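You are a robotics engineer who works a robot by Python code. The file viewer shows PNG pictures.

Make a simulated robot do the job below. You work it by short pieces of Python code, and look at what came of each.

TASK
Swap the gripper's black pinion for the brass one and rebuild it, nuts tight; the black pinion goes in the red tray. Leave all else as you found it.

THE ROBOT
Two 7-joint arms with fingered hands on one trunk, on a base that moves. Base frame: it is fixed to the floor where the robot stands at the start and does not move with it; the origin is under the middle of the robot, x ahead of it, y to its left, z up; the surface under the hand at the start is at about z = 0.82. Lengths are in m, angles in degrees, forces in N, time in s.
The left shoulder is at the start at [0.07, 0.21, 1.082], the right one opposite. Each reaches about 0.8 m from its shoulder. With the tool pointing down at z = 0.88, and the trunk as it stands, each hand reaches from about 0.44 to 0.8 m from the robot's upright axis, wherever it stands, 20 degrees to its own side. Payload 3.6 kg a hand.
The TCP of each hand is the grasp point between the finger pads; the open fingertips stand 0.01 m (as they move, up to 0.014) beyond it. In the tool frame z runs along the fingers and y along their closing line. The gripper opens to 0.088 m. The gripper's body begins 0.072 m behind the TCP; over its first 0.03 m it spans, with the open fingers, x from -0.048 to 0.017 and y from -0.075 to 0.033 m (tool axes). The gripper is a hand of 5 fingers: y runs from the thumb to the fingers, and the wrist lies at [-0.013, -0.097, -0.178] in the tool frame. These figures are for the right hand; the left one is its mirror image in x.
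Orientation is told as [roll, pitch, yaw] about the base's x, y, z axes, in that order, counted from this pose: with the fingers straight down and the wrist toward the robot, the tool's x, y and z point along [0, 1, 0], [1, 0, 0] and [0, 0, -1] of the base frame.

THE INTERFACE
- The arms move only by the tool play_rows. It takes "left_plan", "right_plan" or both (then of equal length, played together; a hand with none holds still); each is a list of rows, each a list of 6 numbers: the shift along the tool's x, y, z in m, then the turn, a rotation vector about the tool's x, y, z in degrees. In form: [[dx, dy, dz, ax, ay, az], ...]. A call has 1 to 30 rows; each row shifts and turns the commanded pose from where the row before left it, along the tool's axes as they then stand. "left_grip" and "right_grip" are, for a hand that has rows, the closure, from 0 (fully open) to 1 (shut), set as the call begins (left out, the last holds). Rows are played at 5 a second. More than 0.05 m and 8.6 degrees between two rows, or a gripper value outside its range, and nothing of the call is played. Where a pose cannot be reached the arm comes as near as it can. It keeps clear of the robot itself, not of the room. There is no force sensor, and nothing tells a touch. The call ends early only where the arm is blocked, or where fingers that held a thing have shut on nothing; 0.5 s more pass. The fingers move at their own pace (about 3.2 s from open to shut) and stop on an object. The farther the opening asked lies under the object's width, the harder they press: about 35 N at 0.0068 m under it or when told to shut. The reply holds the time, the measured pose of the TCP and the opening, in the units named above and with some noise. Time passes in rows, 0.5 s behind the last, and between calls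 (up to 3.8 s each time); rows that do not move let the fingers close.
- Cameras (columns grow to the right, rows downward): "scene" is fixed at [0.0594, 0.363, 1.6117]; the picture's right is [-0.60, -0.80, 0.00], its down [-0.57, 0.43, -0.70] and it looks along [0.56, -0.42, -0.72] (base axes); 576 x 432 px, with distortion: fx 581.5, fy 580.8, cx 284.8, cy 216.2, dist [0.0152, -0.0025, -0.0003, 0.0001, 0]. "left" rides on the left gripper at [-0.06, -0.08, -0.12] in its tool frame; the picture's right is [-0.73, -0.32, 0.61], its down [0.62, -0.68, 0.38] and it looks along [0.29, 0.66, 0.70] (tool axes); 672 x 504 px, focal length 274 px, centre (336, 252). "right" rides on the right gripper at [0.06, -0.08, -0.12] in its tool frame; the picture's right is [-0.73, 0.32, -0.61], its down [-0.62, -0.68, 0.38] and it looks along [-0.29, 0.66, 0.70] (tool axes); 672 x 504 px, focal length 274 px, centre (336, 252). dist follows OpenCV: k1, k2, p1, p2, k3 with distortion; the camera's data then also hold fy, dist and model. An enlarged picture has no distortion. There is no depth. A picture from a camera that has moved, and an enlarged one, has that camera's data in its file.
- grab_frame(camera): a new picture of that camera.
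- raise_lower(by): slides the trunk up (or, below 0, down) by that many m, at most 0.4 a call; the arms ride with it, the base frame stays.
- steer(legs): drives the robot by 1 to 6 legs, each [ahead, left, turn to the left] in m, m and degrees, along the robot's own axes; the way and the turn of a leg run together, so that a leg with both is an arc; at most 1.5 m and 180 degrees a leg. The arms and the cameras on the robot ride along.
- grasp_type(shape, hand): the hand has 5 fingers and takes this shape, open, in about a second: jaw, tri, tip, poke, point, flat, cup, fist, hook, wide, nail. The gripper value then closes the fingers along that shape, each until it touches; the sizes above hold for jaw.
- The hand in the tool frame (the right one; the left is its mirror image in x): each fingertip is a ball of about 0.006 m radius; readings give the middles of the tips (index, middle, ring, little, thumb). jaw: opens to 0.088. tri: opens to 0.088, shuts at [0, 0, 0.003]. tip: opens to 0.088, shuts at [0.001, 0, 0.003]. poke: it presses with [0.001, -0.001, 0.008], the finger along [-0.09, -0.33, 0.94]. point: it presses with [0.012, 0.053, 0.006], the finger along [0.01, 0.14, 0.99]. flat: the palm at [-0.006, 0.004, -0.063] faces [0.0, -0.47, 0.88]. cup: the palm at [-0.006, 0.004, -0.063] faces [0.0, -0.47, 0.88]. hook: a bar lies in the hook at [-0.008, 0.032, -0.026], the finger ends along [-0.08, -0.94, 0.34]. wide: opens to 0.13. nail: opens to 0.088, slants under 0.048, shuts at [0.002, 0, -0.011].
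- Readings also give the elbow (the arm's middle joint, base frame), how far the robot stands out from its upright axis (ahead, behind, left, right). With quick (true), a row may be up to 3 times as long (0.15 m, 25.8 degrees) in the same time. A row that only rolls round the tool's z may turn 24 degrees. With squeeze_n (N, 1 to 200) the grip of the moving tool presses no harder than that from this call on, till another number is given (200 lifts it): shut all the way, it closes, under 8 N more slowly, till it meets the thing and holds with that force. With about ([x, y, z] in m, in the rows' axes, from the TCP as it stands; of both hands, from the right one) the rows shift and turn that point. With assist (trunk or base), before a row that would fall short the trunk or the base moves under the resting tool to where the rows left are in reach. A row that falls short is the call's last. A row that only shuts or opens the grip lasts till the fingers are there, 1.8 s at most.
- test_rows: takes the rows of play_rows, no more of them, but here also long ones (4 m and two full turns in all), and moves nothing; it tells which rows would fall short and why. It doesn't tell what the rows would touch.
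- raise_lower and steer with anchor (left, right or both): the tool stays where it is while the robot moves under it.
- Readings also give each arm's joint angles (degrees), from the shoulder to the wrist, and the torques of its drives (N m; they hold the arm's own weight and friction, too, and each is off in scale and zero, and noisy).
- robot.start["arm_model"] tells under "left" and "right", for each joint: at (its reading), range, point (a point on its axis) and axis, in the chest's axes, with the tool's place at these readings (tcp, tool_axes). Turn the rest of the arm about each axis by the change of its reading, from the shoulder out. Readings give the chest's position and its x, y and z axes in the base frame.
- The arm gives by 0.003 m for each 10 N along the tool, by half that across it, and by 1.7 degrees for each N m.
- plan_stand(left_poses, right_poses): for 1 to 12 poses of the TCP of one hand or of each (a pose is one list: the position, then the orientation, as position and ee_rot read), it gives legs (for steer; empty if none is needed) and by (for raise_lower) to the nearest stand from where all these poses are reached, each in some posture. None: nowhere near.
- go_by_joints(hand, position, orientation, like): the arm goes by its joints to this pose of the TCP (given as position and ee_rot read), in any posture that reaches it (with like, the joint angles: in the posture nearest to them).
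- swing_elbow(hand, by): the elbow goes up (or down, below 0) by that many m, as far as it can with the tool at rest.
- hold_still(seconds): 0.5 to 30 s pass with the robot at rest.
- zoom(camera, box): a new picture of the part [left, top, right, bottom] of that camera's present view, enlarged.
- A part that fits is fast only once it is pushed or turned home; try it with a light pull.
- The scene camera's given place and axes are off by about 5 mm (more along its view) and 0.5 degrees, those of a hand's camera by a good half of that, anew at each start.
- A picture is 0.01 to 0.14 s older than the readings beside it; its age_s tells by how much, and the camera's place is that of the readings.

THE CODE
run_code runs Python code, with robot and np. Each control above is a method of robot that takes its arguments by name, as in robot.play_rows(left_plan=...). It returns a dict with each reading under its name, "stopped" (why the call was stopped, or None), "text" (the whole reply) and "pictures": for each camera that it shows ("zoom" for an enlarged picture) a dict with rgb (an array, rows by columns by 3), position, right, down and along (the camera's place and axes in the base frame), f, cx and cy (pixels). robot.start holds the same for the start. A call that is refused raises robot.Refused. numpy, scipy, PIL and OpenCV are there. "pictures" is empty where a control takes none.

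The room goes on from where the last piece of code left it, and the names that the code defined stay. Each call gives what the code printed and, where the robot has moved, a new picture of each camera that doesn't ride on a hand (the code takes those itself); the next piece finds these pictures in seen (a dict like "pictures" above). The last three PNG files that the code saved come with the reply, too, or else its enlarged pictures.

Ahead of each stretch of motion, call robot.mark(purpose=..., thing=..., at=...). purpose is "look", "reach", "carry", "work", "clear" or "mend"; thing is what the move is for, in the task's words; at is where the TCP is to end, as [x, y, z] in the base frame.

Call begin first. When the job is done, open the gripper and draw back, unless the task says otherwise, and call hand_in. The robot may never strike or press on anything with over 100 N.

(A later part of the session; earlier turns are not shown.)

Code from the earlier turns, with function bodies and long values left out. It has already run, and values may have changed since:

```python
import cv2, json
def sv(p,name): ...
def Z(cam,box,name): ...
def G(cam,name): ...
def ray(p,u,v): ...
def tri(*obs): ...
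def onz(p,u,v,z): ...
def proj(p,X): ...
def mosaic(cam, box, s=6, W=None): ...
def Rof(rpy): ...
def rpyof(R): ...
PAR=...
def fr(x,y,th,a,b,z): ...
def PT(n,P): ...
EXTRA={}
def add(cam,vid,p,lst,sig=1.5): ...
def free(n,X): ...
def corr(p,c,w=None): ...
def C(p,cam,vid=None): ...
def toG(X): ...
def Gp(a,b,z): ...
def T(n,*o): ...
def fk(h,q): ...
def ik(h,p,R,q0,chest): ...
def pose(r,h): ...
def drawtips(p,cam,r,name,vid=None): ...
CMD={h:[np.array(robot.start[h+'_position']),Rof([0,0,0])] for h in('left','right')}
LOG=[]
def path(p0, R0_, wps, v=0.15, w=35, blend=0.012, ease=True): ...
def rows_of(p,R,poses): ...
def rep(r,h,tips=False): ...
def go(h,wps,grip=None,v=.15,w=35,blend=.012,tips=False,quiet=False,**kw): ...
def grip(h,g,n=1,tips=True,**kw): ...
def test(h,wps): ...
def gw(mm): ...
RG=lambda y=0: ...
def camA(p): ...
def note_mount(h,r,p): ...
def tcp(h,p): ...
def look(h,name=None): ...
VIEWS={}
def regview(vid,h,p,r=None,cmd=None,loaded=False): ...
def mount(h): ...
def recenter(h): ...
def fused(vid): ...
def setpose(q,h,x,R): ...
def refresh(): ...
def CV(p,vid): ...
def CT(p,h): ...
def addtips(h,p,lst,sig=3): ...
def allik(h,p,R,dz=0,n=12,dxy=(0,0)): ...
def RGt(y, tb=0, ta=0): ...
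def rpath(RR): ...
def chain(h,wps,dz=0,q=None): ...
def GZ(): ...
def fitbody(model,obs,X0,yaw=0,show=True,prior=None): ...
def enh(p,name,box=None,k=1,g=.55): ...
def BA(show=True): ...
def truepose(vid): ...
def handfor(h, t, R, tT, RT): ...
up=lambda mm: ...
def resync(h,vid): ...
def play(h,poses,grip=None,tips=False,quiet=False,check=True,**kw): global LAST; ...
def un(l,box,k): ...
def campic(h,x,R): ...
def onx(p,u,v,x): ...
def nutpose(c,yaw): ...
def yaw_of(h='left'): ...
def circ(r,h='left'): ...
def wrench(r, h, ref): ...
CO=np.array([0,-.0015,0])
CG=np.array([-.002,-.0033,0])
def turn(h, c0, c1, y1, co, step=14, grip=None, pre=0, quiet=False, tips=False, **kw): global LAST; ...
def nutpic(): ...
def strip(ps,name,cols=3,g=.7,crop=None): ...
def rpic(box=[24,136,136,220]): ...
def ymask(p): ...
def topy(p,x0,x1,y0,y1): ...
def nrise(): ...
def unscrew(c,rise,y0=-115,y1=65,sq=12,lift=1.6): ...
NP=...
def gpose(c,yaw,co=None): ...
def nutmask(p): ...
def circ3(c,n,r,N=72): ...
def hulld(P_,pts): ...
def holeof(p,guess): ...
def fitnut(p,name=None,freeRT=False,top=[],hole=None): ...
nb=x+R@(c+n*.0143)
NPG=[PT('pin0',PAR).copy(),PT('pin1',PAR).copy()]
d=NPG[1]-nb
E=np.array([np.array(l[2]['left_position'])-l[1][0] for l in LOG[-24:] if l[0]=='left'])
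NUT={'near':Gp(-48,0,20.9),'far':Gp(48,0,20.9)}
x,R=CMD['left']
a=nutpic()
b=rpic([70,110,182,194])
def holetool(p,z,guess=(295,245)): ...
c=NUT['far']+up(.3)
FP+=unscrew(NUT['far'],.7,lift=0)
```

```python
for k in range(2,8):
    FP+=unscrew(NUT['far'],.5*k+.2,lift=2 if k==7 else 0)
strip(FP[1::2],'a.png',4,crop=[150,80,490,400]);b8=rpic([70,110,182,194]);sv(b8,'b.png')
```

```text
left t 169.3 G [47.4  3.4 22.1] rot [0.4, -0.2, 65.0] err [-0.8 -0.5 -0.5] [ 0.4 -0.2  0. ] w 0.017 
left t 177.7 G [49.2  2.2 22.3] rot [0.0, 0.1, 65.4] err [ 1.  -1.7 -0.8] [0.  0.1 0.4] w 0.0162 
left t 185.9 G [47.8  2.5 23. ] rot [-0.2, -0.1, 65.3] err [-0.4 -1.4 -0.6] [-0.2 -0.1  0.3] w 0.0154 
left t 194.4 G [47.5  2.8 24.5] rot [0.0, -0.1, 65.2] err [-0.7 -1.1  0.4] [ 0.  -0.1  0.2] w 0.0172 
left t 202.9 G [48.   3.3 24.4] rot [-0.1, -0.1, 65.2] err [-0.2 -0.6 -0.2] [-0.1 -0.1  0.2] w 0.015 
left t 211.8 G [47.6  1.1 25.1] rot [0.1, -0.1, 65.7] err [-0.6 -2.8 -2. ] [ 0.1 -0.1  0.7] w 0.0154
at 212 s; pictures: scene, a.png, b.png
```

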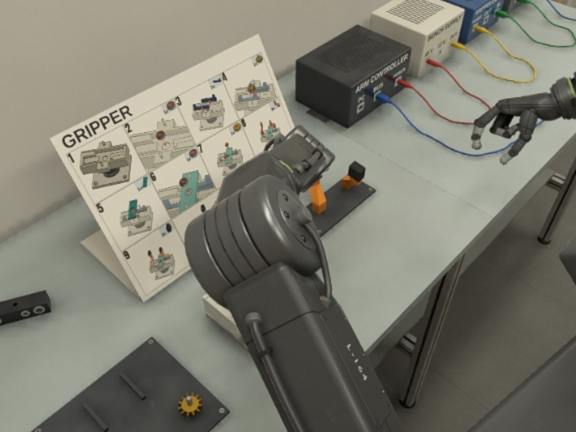

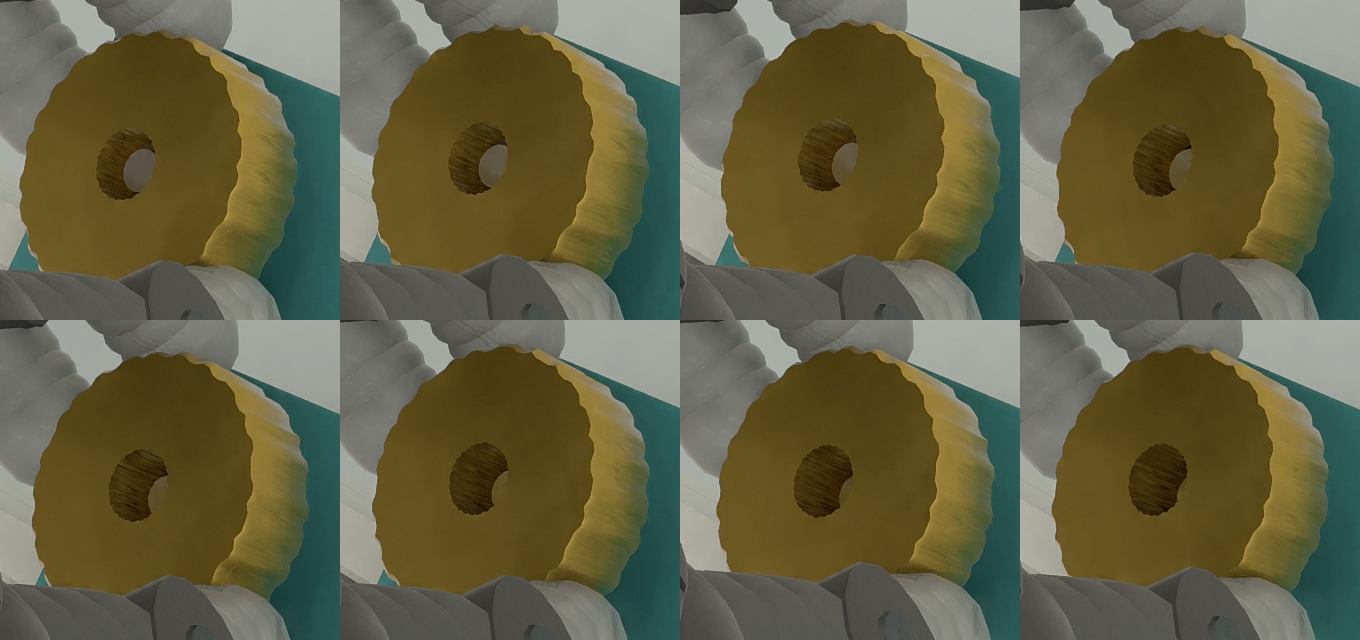

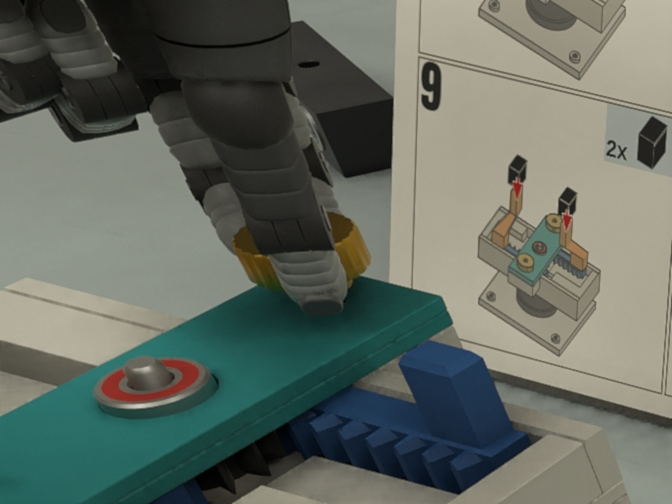

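```python
FP+=unscrew(NUT['far'],4.4,y0=-119,lift=2.2)
b9=rpic([70,110,182,194]);strip([FP[-3],FP[-1],b8,b9],'a.png',2)
```

```text
left t 220.2 G [47.6  3.4 27.9] rot [-0.1, -0.3, 65.5] err [-0.6 -0.5 -0.1] [-0.1 -0.3  0.5] w 0.0178
at 220 s; pictures: scene, a.png
```

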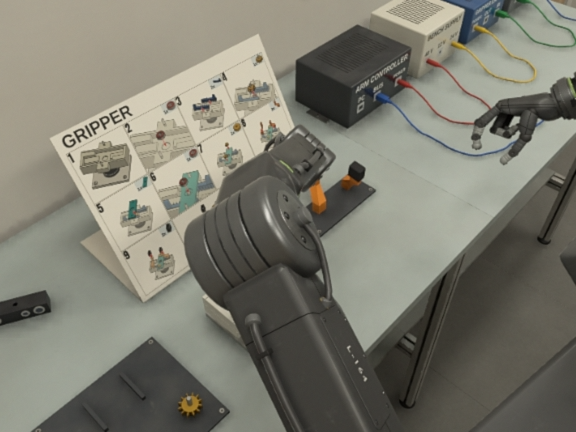

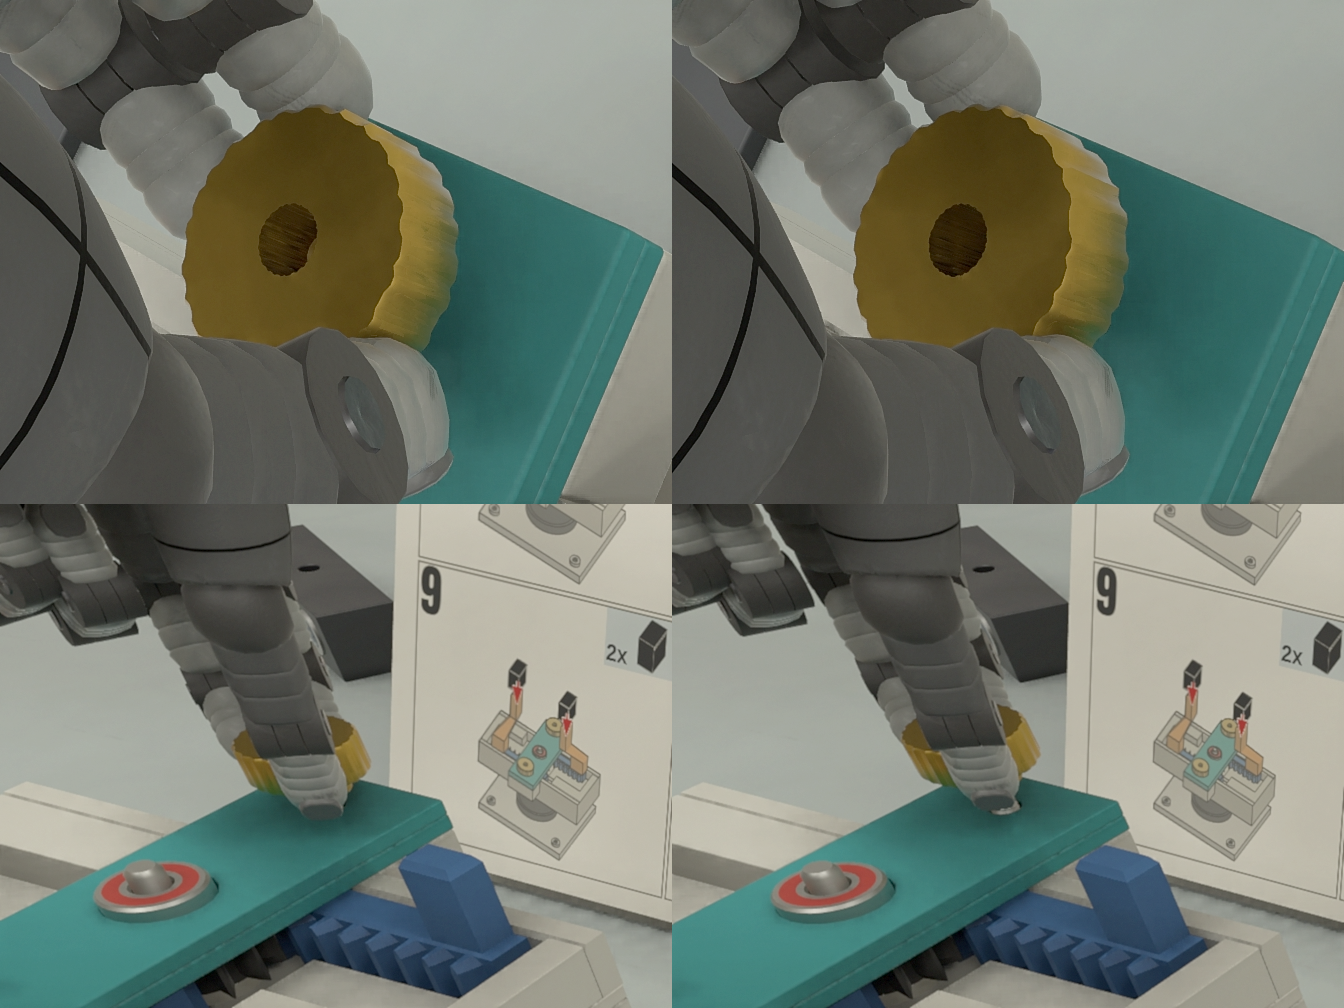

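```python
robot.mark(purpose='carry',thing='far nut',at=(NPG[0]+up(13)).tolist())
x,R=CMD['left']
r=go('left',[(x+up(12),R)],v=.03);a=nutpic();hh=holeof(a,(290,242));print(hh)
assert np.linalg.norm(hh-[290,242])<18
r=go('left',[gpose(Gp(42,25,56),55),gpose(Gp(-10,150,45),25),gpose(NPG[0]+up(65),0),gpose(NPG[0]+up(37),0)],v=.18,w=38,blend=.02)
p=look('left');regview('lJ','left',p)
LJ=mosaic('left',[280,100,672,460],3);enh(LJ,'b.png',g=.7);NJ=nutpic();enh(NJ,'c.png',k=1.5,g=.7)
```

```text
left t 221.4 G [47.5  3.6 39.6] rot [-0.2, -0.2, 65.3] err [-0.7 -0.3 -0.4] [-0.2 -0.2  0.3] w 0.0178 
[284.75186157 238.21569824]
left t 224.7 G [-49.8 262.1 -38. ] rot [0.0, 0.6, 0.3] err [-3.4  0.9 -0.2] [0.  0.6 0.3] w 0.0174 
  cam-tcp [-49.7 261.1 -38.2] [0.02 0.5  0.25] mount [ -60.1  -79.6 -119.6]
at 225 s; pictures: scene, b.png, c.png
```

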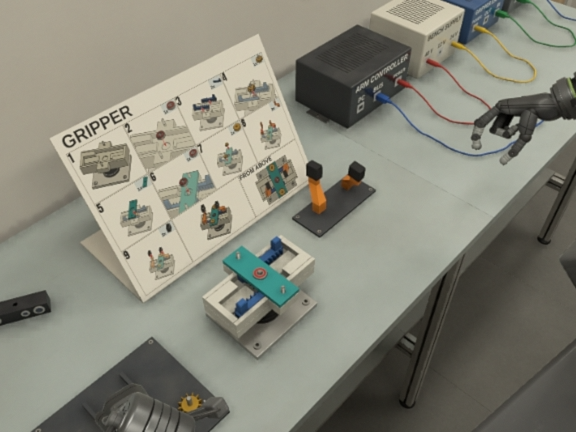

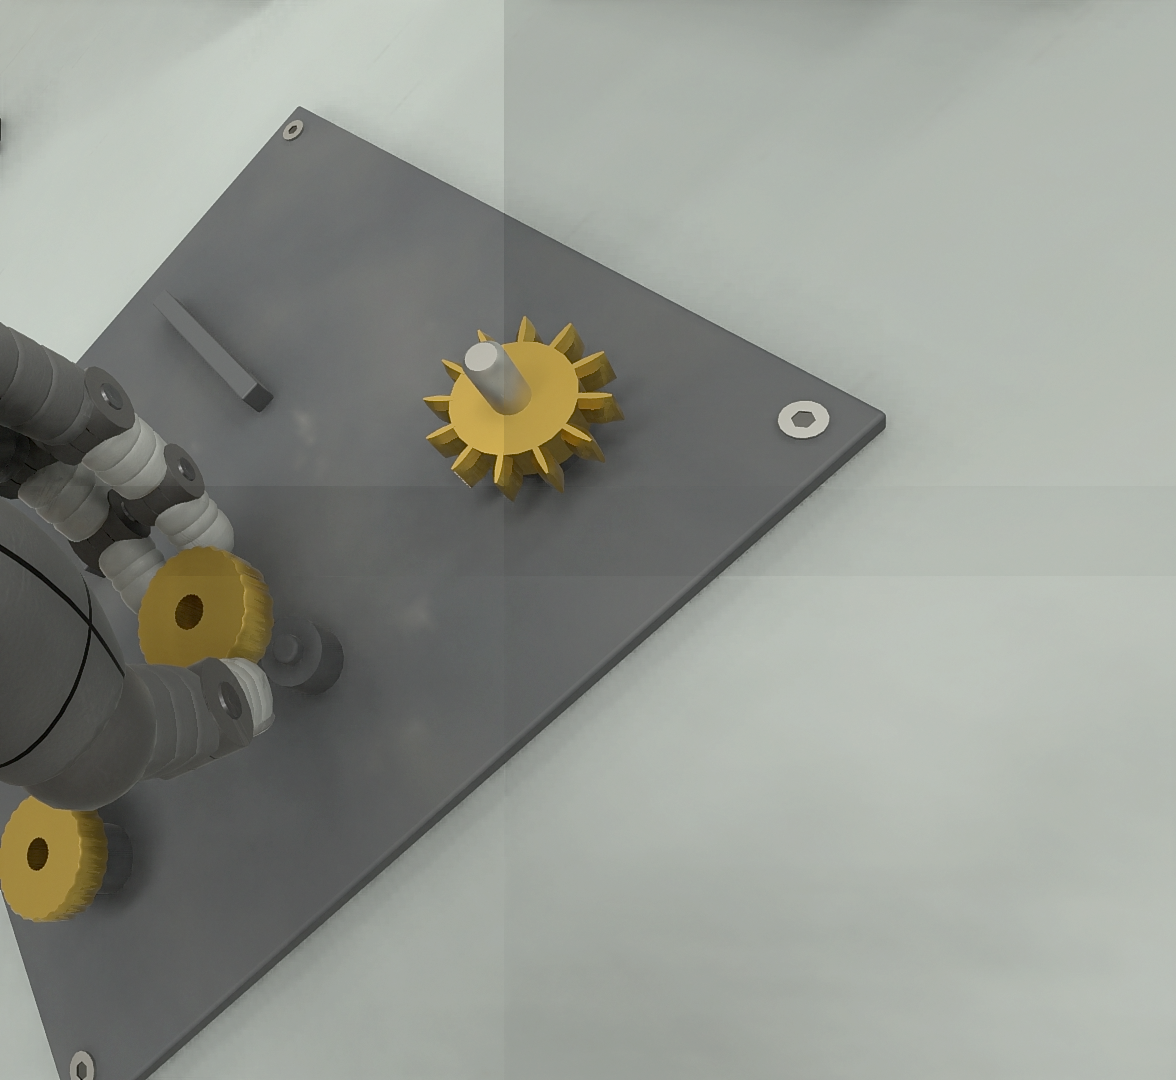

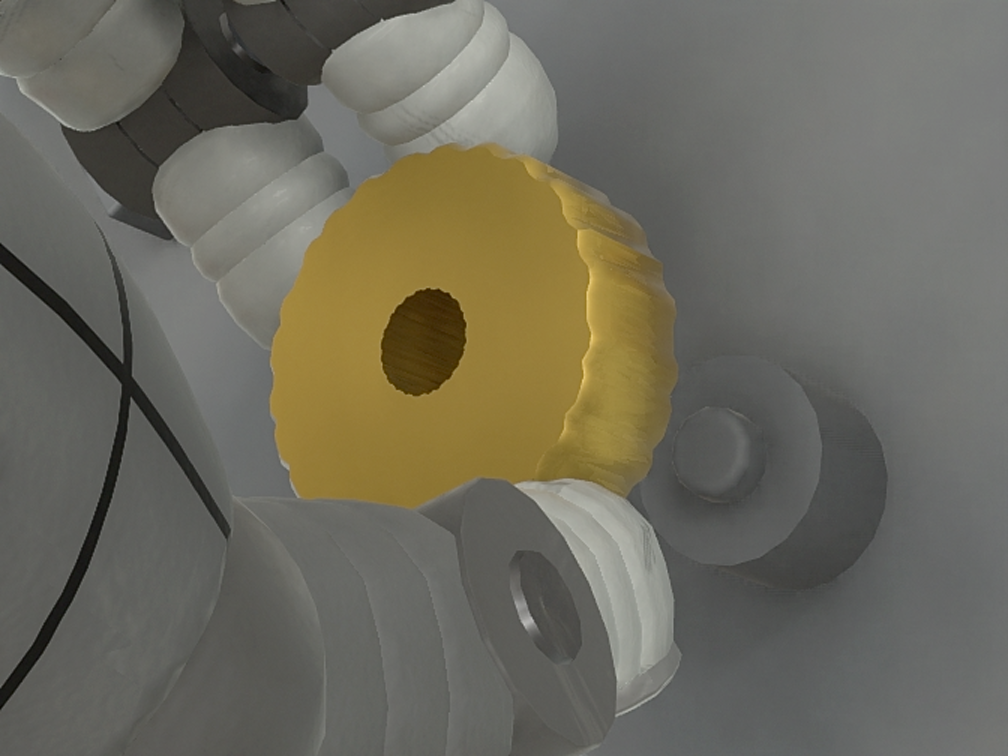

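```python
add('left','lJ',LJ,[(('ls',1,-1),292.5,130),(('ls',-1,-1),803,419.5),(('ls',-1,1),81.5,1070),('brass',481,357)],1)
add('left','lJ',NJ,[('pin0',713/1.5,450/1.5)],2);BA(False)
c,n=fitnut(NJ,top=np.array([(545,182),(567,215),(583,255),(590,300),(588,350),(579,400),(562,436),(544,462)])/1.5)
x,R=truepose('lJ');nb=x+R@(c+n*.0143);print('nut bottom',toG(nb),toG(x)-toG(CMD['left'][0]))
NPG=[PT('pin0',PAR).copy(),PT('pin1',PAR).copy()]
for q in NPG: q[2]=PAR['zb']-.0746
d=NPG[0]-nb;x,R=CMD['left']
r=go('left',[(x+d+up(6),R)],v=.035)
p=look('left');regview('lK','left',p)
def blob(p,X,q,rad=.0045):
    # centre of the bright round feature expected at X
    uv=proj(q,circ3(X,np.array([0,0,1.]),rad*1.7));m=np.zeros(p['rgb'].shape[:2],'uint8');cv2.fillConvexPoly(m,uv.astype(np.int32),1)
    g=p['rgb'].mean(2);v=g[m>0];t=(np.percentile(v,30)+np.percentile(v,92))/2;b=((g>t)&(m>0)).astype('uint8')
    ct=max(cv2.findContours(b,cv2.RETR_EXTERNAL,cv2.CHAIN_APPROX_NONE)[0],key=len);return cv2.fitEllipse(ct)[0]
def zoomat(cam,q,X,s=6):
    w,h=(576,432) if cam=='scene' else (672,504);u,v=proj(q,X);bw,bh=w//s,h//s
    l=int(np.clip(u-bw/2,0,w-bw));t=int(np.clip(v-bh/2,0,h-bh));return robot.zoom(camera=cam,box=[l,t,l+bw,t+bh])['pictures']['zoom']
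def autoscrews(vid,names):
    h=VIEWS[vid]['h'];q0=CV(VIEWS[vid]['cam'],vid)
    for nm in names:
        X=PT(nm,PAR);u,v=proj(q0,X)
        if not(15<u<657 and 12<v<492): continue
        z=zoomat(h,q0,X,4);c=blob(z,X,CV(z,vid));print(nm,(np.array(c)-proj(CV(z,vid),X)).round(1),end='; ');add(h,vid,z,[(nm,*c)],1)
autoscrews('lK',[('ls',1,-1),('ls',-1,-1),('ls',-1,1)]);BA(False)
a=nutpic();print(holeof(a,(285,230)));x,R=truepose('lK');nb=x+R@(c+n*.0143);print('nut bottom',toG(nb),toG(NPG[0]));enh(a,'a.png',g=.7)
```

```text
nut top (tool mm) [-0.75 -0.51 -1.53] axis lean x,y [-2.3 -1.3] dR,dT [ 0. -0.] hole [281.9 227.6]
nut bottom [-50.7 259.8 -50.8] [-2.8 -0.2 -0.2]
left t 226.1 G [-49.  259.6 -55.3] rot [0.1, 0.1, 0.3] err [-3.2 -1.5  0.3] [0.1 0.1 0.3] w 0.0166 
  cam-tcp [-47.5 259.4 -54.8] [0.01 0.12 0.26] mount [ -58.9  -77.9 -120.7]
('ls', 1, -1) [-3.6  1.2]; ('ls', -1, -1) [-10.4   0.3]; ('ls', -1, 1) [-4.7 -3.6]; [279.91101074 230.87586975]
nut bottom [-48.4 258.8 -68.2] [-49.9 259.7 -74.6]
at 226 s; pictures: scene, a.png
```

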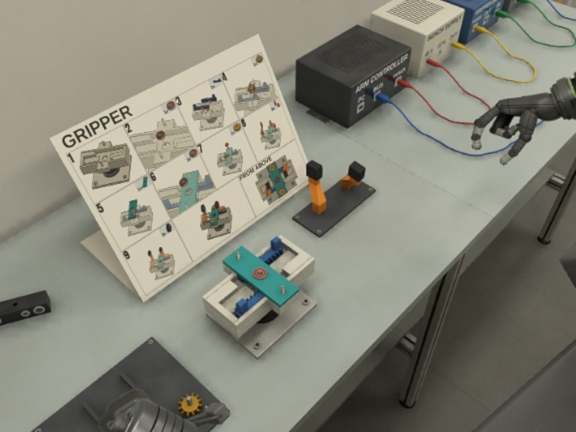

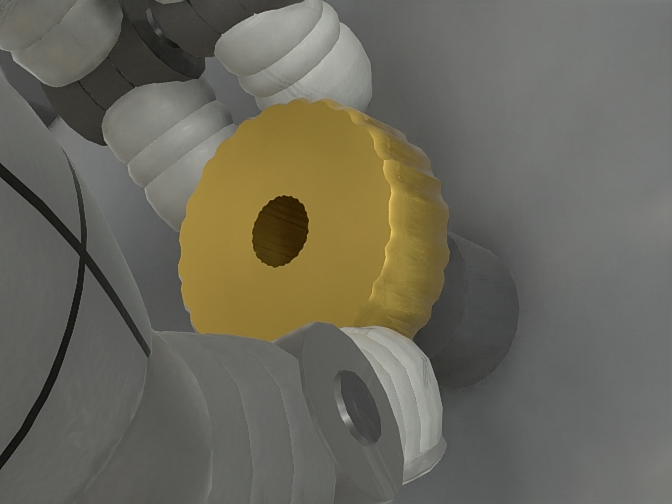

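```python
x,R=CMD['left'];d=GZ()@np.array([-.0011,.0006,0])
r=play('left',[(x+d-up(1.5),R),(x+d-up(4),R),(x+d-up(6.2),R)])
a=nutpic()
robot.mark(purpose='clear',thing='far nut',at=(x+up(30)).tolist())
r=grip('left',gw(39),1,tips=False);b=nutpic();strip([a,b],'a.png',2)
S6=mosaic('scene',[200,225,320,335]);sv(S6,'b.png');RRy=mosaic('right',[10,130,180,230],6);sv(RRy,'c.png')
```

```text
left t 227.0 G [-49.5 259.8 -61.1] rot [0.1, 0.1, 0.2] err [-2.5 -1.8  0.7] [0.1 0.1 0.2] w 0.0172 
left t 228.9 G [-49.  261.  -61.6] rot [0.2, 0.1, 0.3] err [-2.  -0.6  0.2] [0.2 0.1 0.3] w 0.0385
at 229 s; pictures: scene, a.png, b.png, c.png
```

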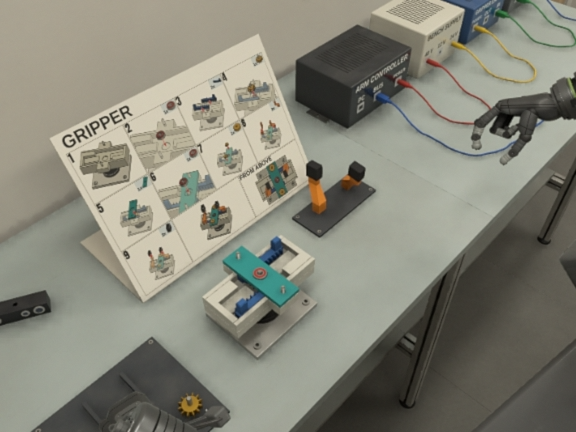

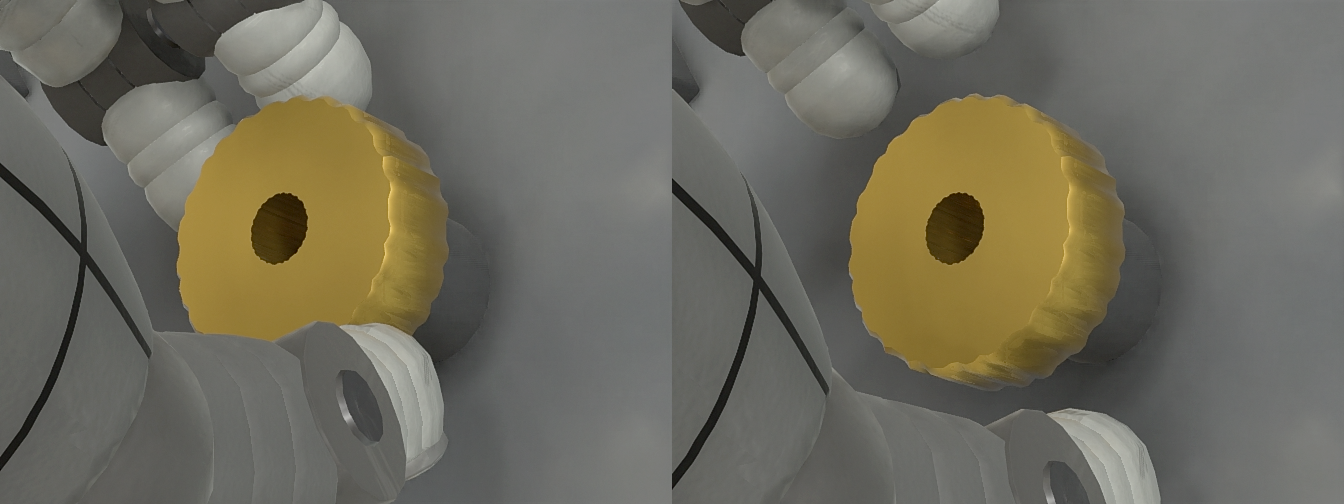

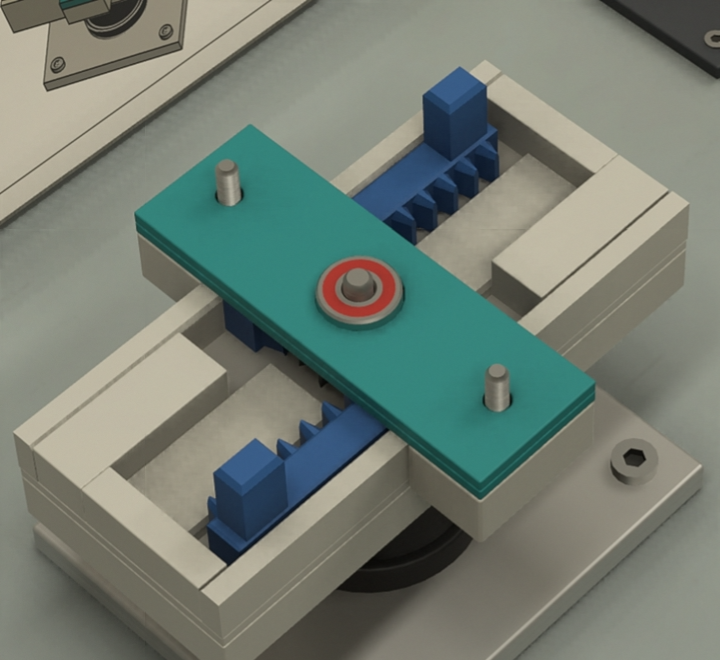

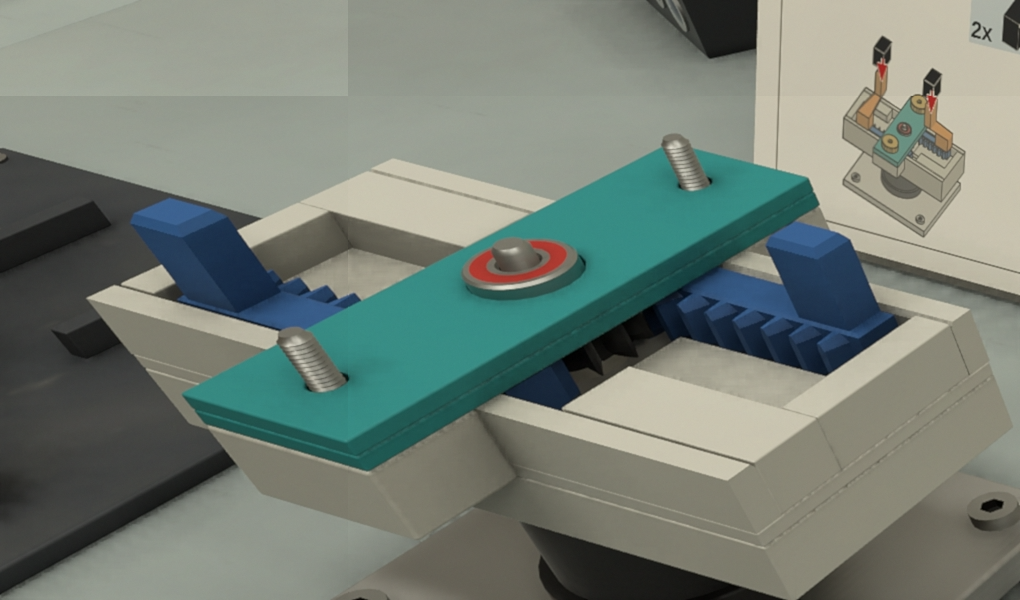

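```python
CMD['left'][0]=CMD['left'][0]+GZ()@np.array([-.0012,-.0007,0])
YC=PAR['th']-90
robot.mark(purpose='reach',thing="gripper's cover",at=Gp(0,0,7).tolist())
x,R=CMD['left']
r=go('left',[(x+up(25),R),gpose(Gp(-35,160,42),-35,CO),gpose(Gp(-3,15,48),YC+4,CO),gpose(Gp(0,0,24),YC,CO)],grip=gw(57),v=.18,w=40,blend=.012,tips=True)
p=look('left');regview('lL','left',p)
LL=mosaic('left',[240,190,500,460],4);sv(LL,'b.png');sv(rpic([40,120,152,204]),'c.png')
```

```text
left t 232.6 G [ 1.3 -2.2 24.7] rot [0.0, 0.2, -80.0] err [ 1.3 -0.7  0.7] [0.  0.2 0.6] w 0.0565 
  tips [[-7.2, 34.3, 2.6], [8.0, 35.0, 4.5], [20.9, -5.1, -45.7], [30.7, -6.6, -52.0], [0.5, -34.7, 3.1]] 
  q [102.2, 38.6, -101.6, 94.5, 118.0, -52.8, -32.4] tq [14.88, -0.23, 6.23, -0.8, 0.21, 0.43, 0.06] elbow [0.3225, 0.38, 1.1341] chest [0.0019, -0.0009, 1.0826]
  cam-tcp [ 1.2 -0.8 25.7] [ 3.000e-02  2.300e-01 -8.001e+01] mount [ -59.3  -80.9 -121.2]
at 233 s; pictures: scene, b.png, c.png
```

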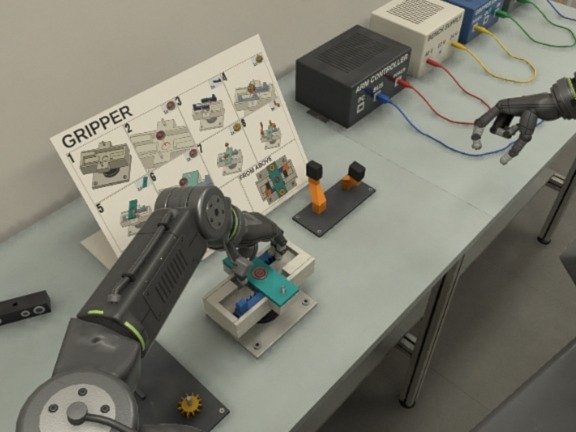

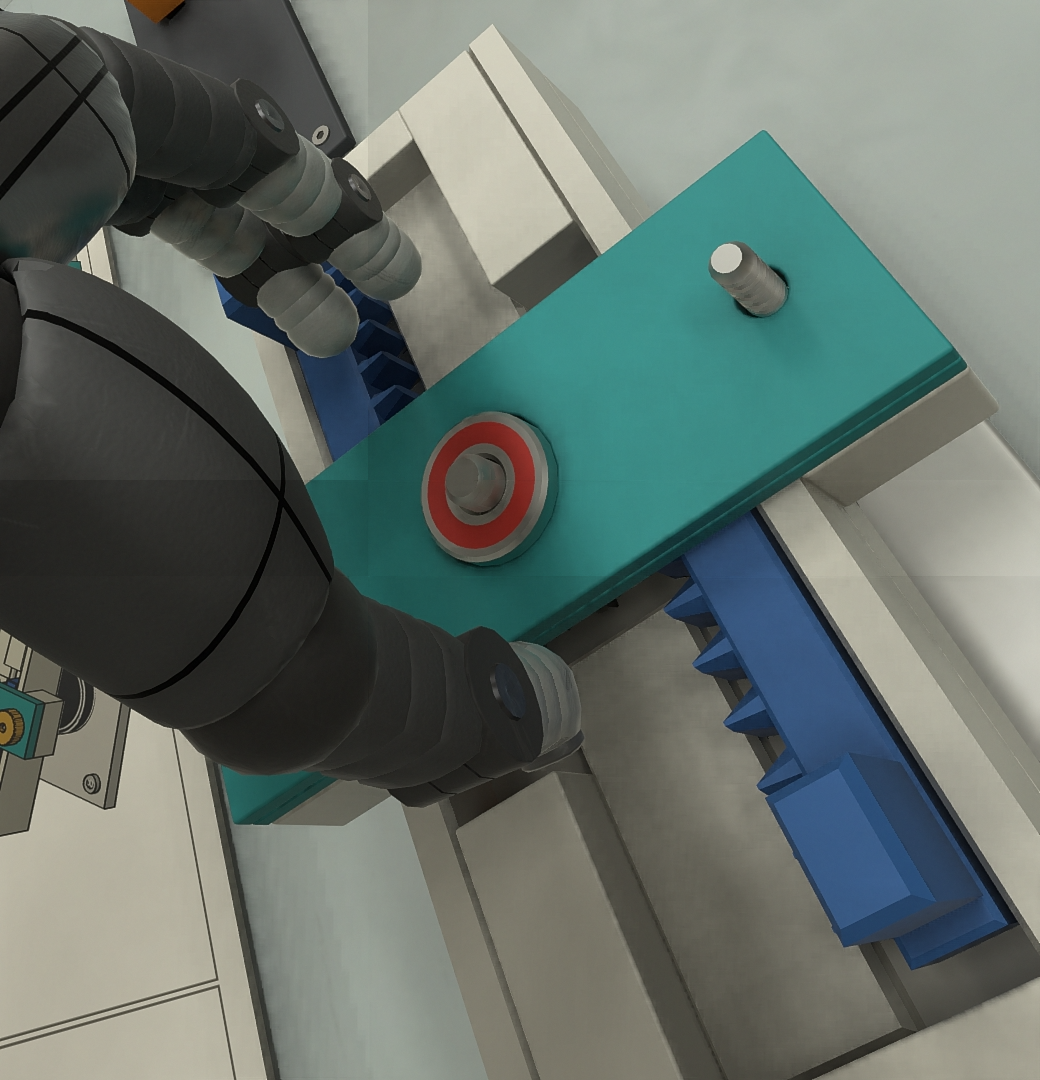

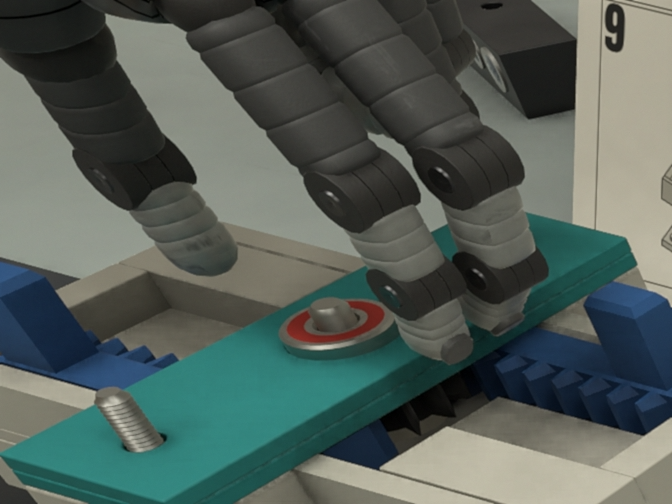

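```python
PAR['zst']=PAR['zb']+.0195
EXTRA['stud']=lambda P,i,j: fr(P['cx'],P['cy'],P['th'],i*P['na'],0,P['zst'])
add('scene','s',S6,[(('stud',-1,0),497,371),(('stud',1,0),226,165)])
add('left','lL',LL,[(('stud',-1,0),726,258),(('body',-1,-1),493,25),(('rs',-1,1),321,134)],1.2)
z=robot.zoom(camera='left',box=[440,378,608,504])['pictures']['zoom'];LL2=z;sv(z,'c.png')
BA(False);x,R=truepose('lL');d=x-CMD['left'][0];print(toG(x),rpyof(R),toG(PT(('stud',1,0),PAR)))
d*=.7
r=go('left',[gpose(Gp(0,0,6.6)-d,YC,CO)],v=.04)
r=grip('left',1,1,squeeze_n=16)
p=look('left');regview('lM','left',p,loaded=True);LM=mosaic('left',[280,190,530,430],4);sv(LM,'a.png');sv(rpic([40,130,152,214]),'b.png')
```

```text
[ 1.7 -1.5 24.5] [ 5.30106347e-02  2.39907360e-01 -7.99462858e+01] [48.  -0.  20.2]
left t 234.0 G [ 0.6 -0.3  7. ] rot [-0.1, 0.1, -80.4] err [1.6 1.2 0.8] [-0.1  0.1  0.2] w 0.0565 
left t 235.8 G [ 0.5 -0.5  6.9] rot [-0.1, 0.1, -80.5] err [1.5 1.  0.7] [-0.1  0.1  0.1] w 0.0348 
  tips [[-7.6, 23.0, 3.0], [8.5, 23.5, 3.1], [22.1, -6.9, -50.7], [29.9, -6.5, -55.8], [0.0, -26.3, 2.0]] 
  q [100.1, 38.8, -101.8, 94.8, 116.8, -51.6, -33.4] tq [14.37, -0.68, 6.37, -1.26, 0.2, 0.41, 0.01] elbow [0.3242, 0.3806, 1.1206] chest [0.0019, -0.001, 1.0826]
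  cam-tcp [ 0.5 -0.6  6.6] [ -0.15   0.26 -80.4 ] mount [ -59.2  -78.9 -120.2]
at 236 s; pictures: scene, c.png, a.png, b.png
```

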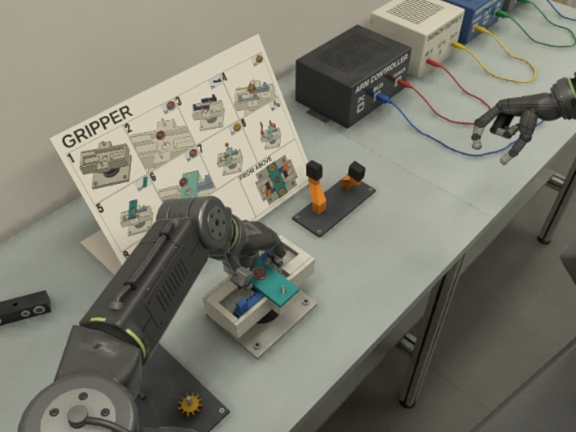

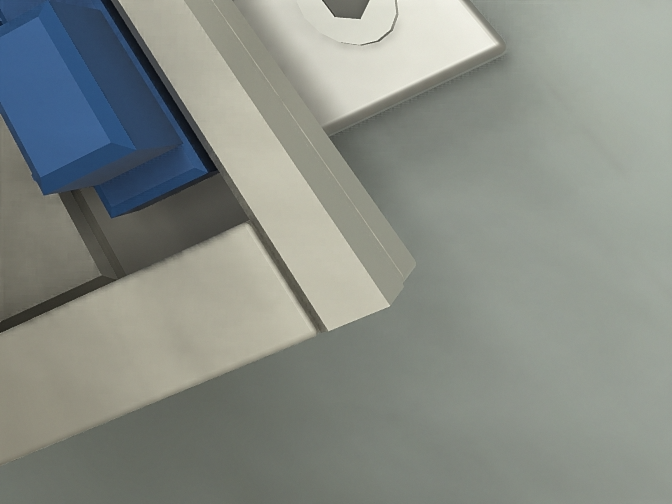

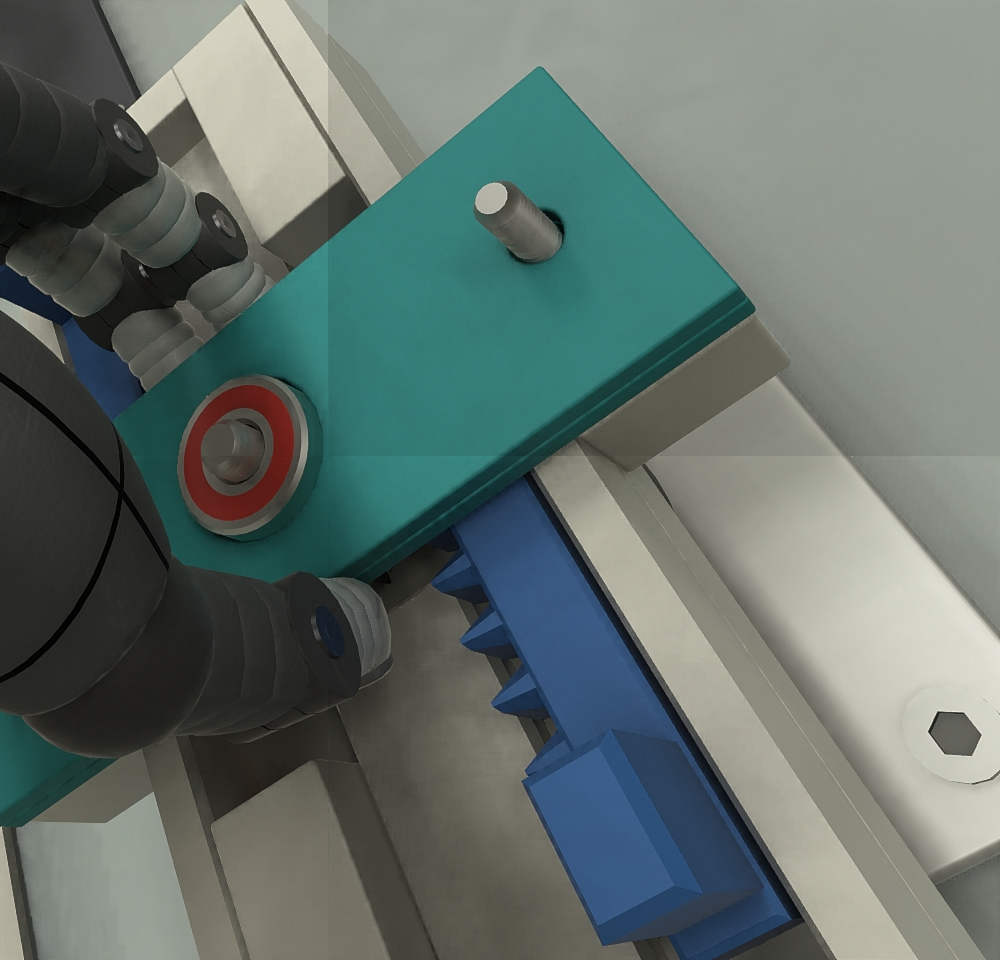

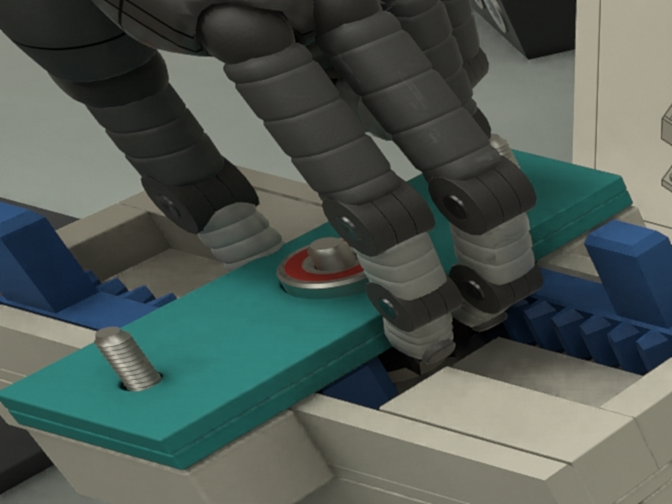

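```python
robot.mark(purpose='carry',thing="gripper's cover",at=Gp(40,259.4,-68).tolist())
COV0=(CMD['left'][0].copy(),CMD['left'][1].copy());x,R=COV0
r=go('left',[(x+up(10),R)],v=.02,tips=True)
p=look('left');LM2=mosaic('left',[280,190,530,430],4);sv(LM2,'a.png');sv(mosaic('right',[20,120,180,220],6),'b.png')
```

```text
left t 237.2 G [-0.4 -2.  16.8] rot [-0.1, 0.1, -80.4] err [ 0.6 -0.5  0.6] [-0.1  0.1  0.2] w 0.0332 
  tips [[-7.6, 23.0, 3.0], [6.9, 23.1, 4.1], [20.8, -3.8, -55.5], [30.6, -3.9, -58.6], [-0.3, -26.5, 3.3]] 
  q [100.8, 38.8, -101.1, 94.7, 117.2, -52.6, -33.0] tq [15.13, -0.04, 6.45, -0.69, 0.25, 0.42, 0.07] elbow [0.325, 0.3797, 1.126] chest [0.002, -0.0009, 1.0826]
  cam-tcp [ 0.5 -0.8 17. ] [ -0.18   0.21 -80.38] mount [ -58.   -80.5 -120.6]
at 237 s; pictures: scene, a.png, b.png
```

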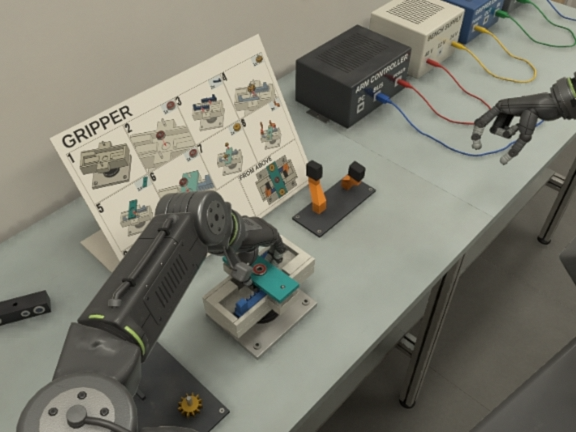

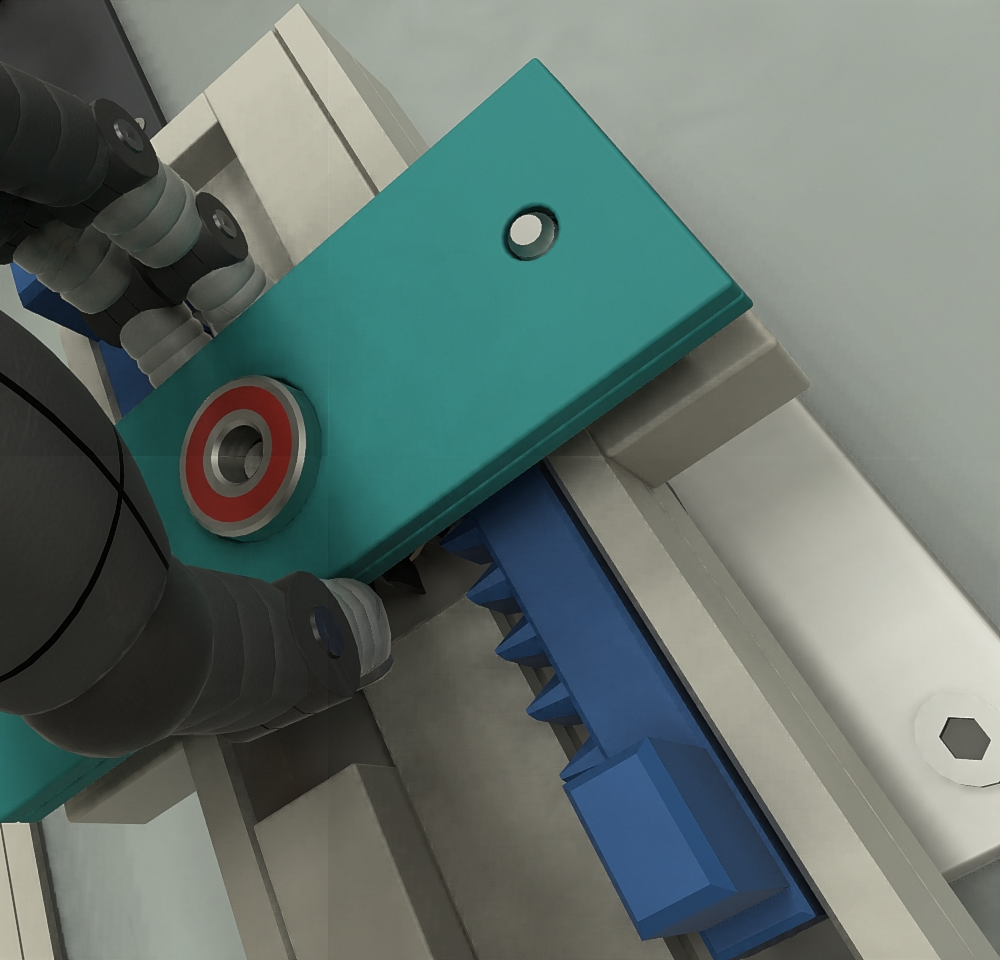

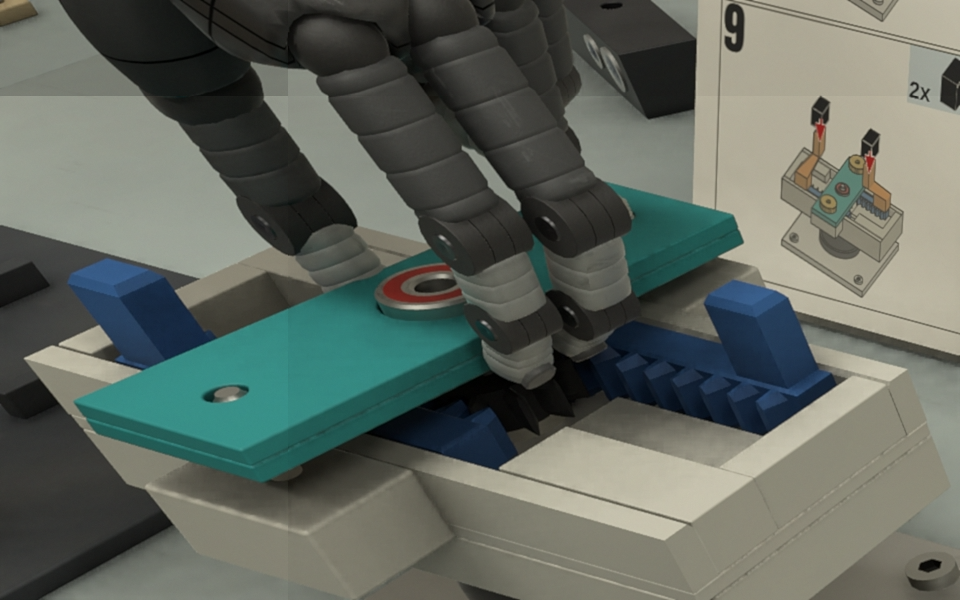

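```python
x,R=COV0
r=go('left',[(x+up(25),R)],v=.035,quiet=True)
RC=Gp(40.2,259.4,-75.4)
r=go('left',[gpose(Gp(4,25,44),YC+8,CO),gpose(Gp(30,180,36),YC+65,CO),gpose(RC+up(42),YC+90,CO),gpose(RC+up(14),YC+90,CO)],v=.13,w=36,blend=.018,tips=True)
p=look('left');regview('lN','left',p);LN=mosaic('left',[280,130,600,430],3);enh(LN,'a.png',g=.7)
S7=mosaic('scene',[200,225,320,335]);enh(S7,'b.png',k=1.5,g=.7);RRy=mosaic('right',[10,130,180,230],6);enh(RRy,'c.png',g=.7)
```

```text
left t 242.2 G [ 38.9 261.9 -62.3] rot [0.0, 0.2, 9.8] err [-2.8  2.5 -0.9] [0.  0.2 0.4] w 0.0322 
  tips [[-8.6, 22.3, 3.7], [6.0, 23.4, 3.6], [20.8, -3.8, -55.5], [30.6, -3.9, -58.6], [-0.7, -25.7, 3.1]] 
  q [109.4, 70.8, -123.0, 115.0, 54.3, -55.0, 67.9] tq [9.64, -2.6, 6.03, -0.15, -0.46, 0.32, 0.0] elbow [0.1911, 0.4922, 1.108] chest [0.0024, -0.0003, 1.0794]
  cam-tcp [ 40.5 260.8 -61.7] [-0.05  0.26  9.69] mount [ -60.1  -77.8 -120.9]
at 242 s; pictures: scene, a.png, b.png, c.png
```

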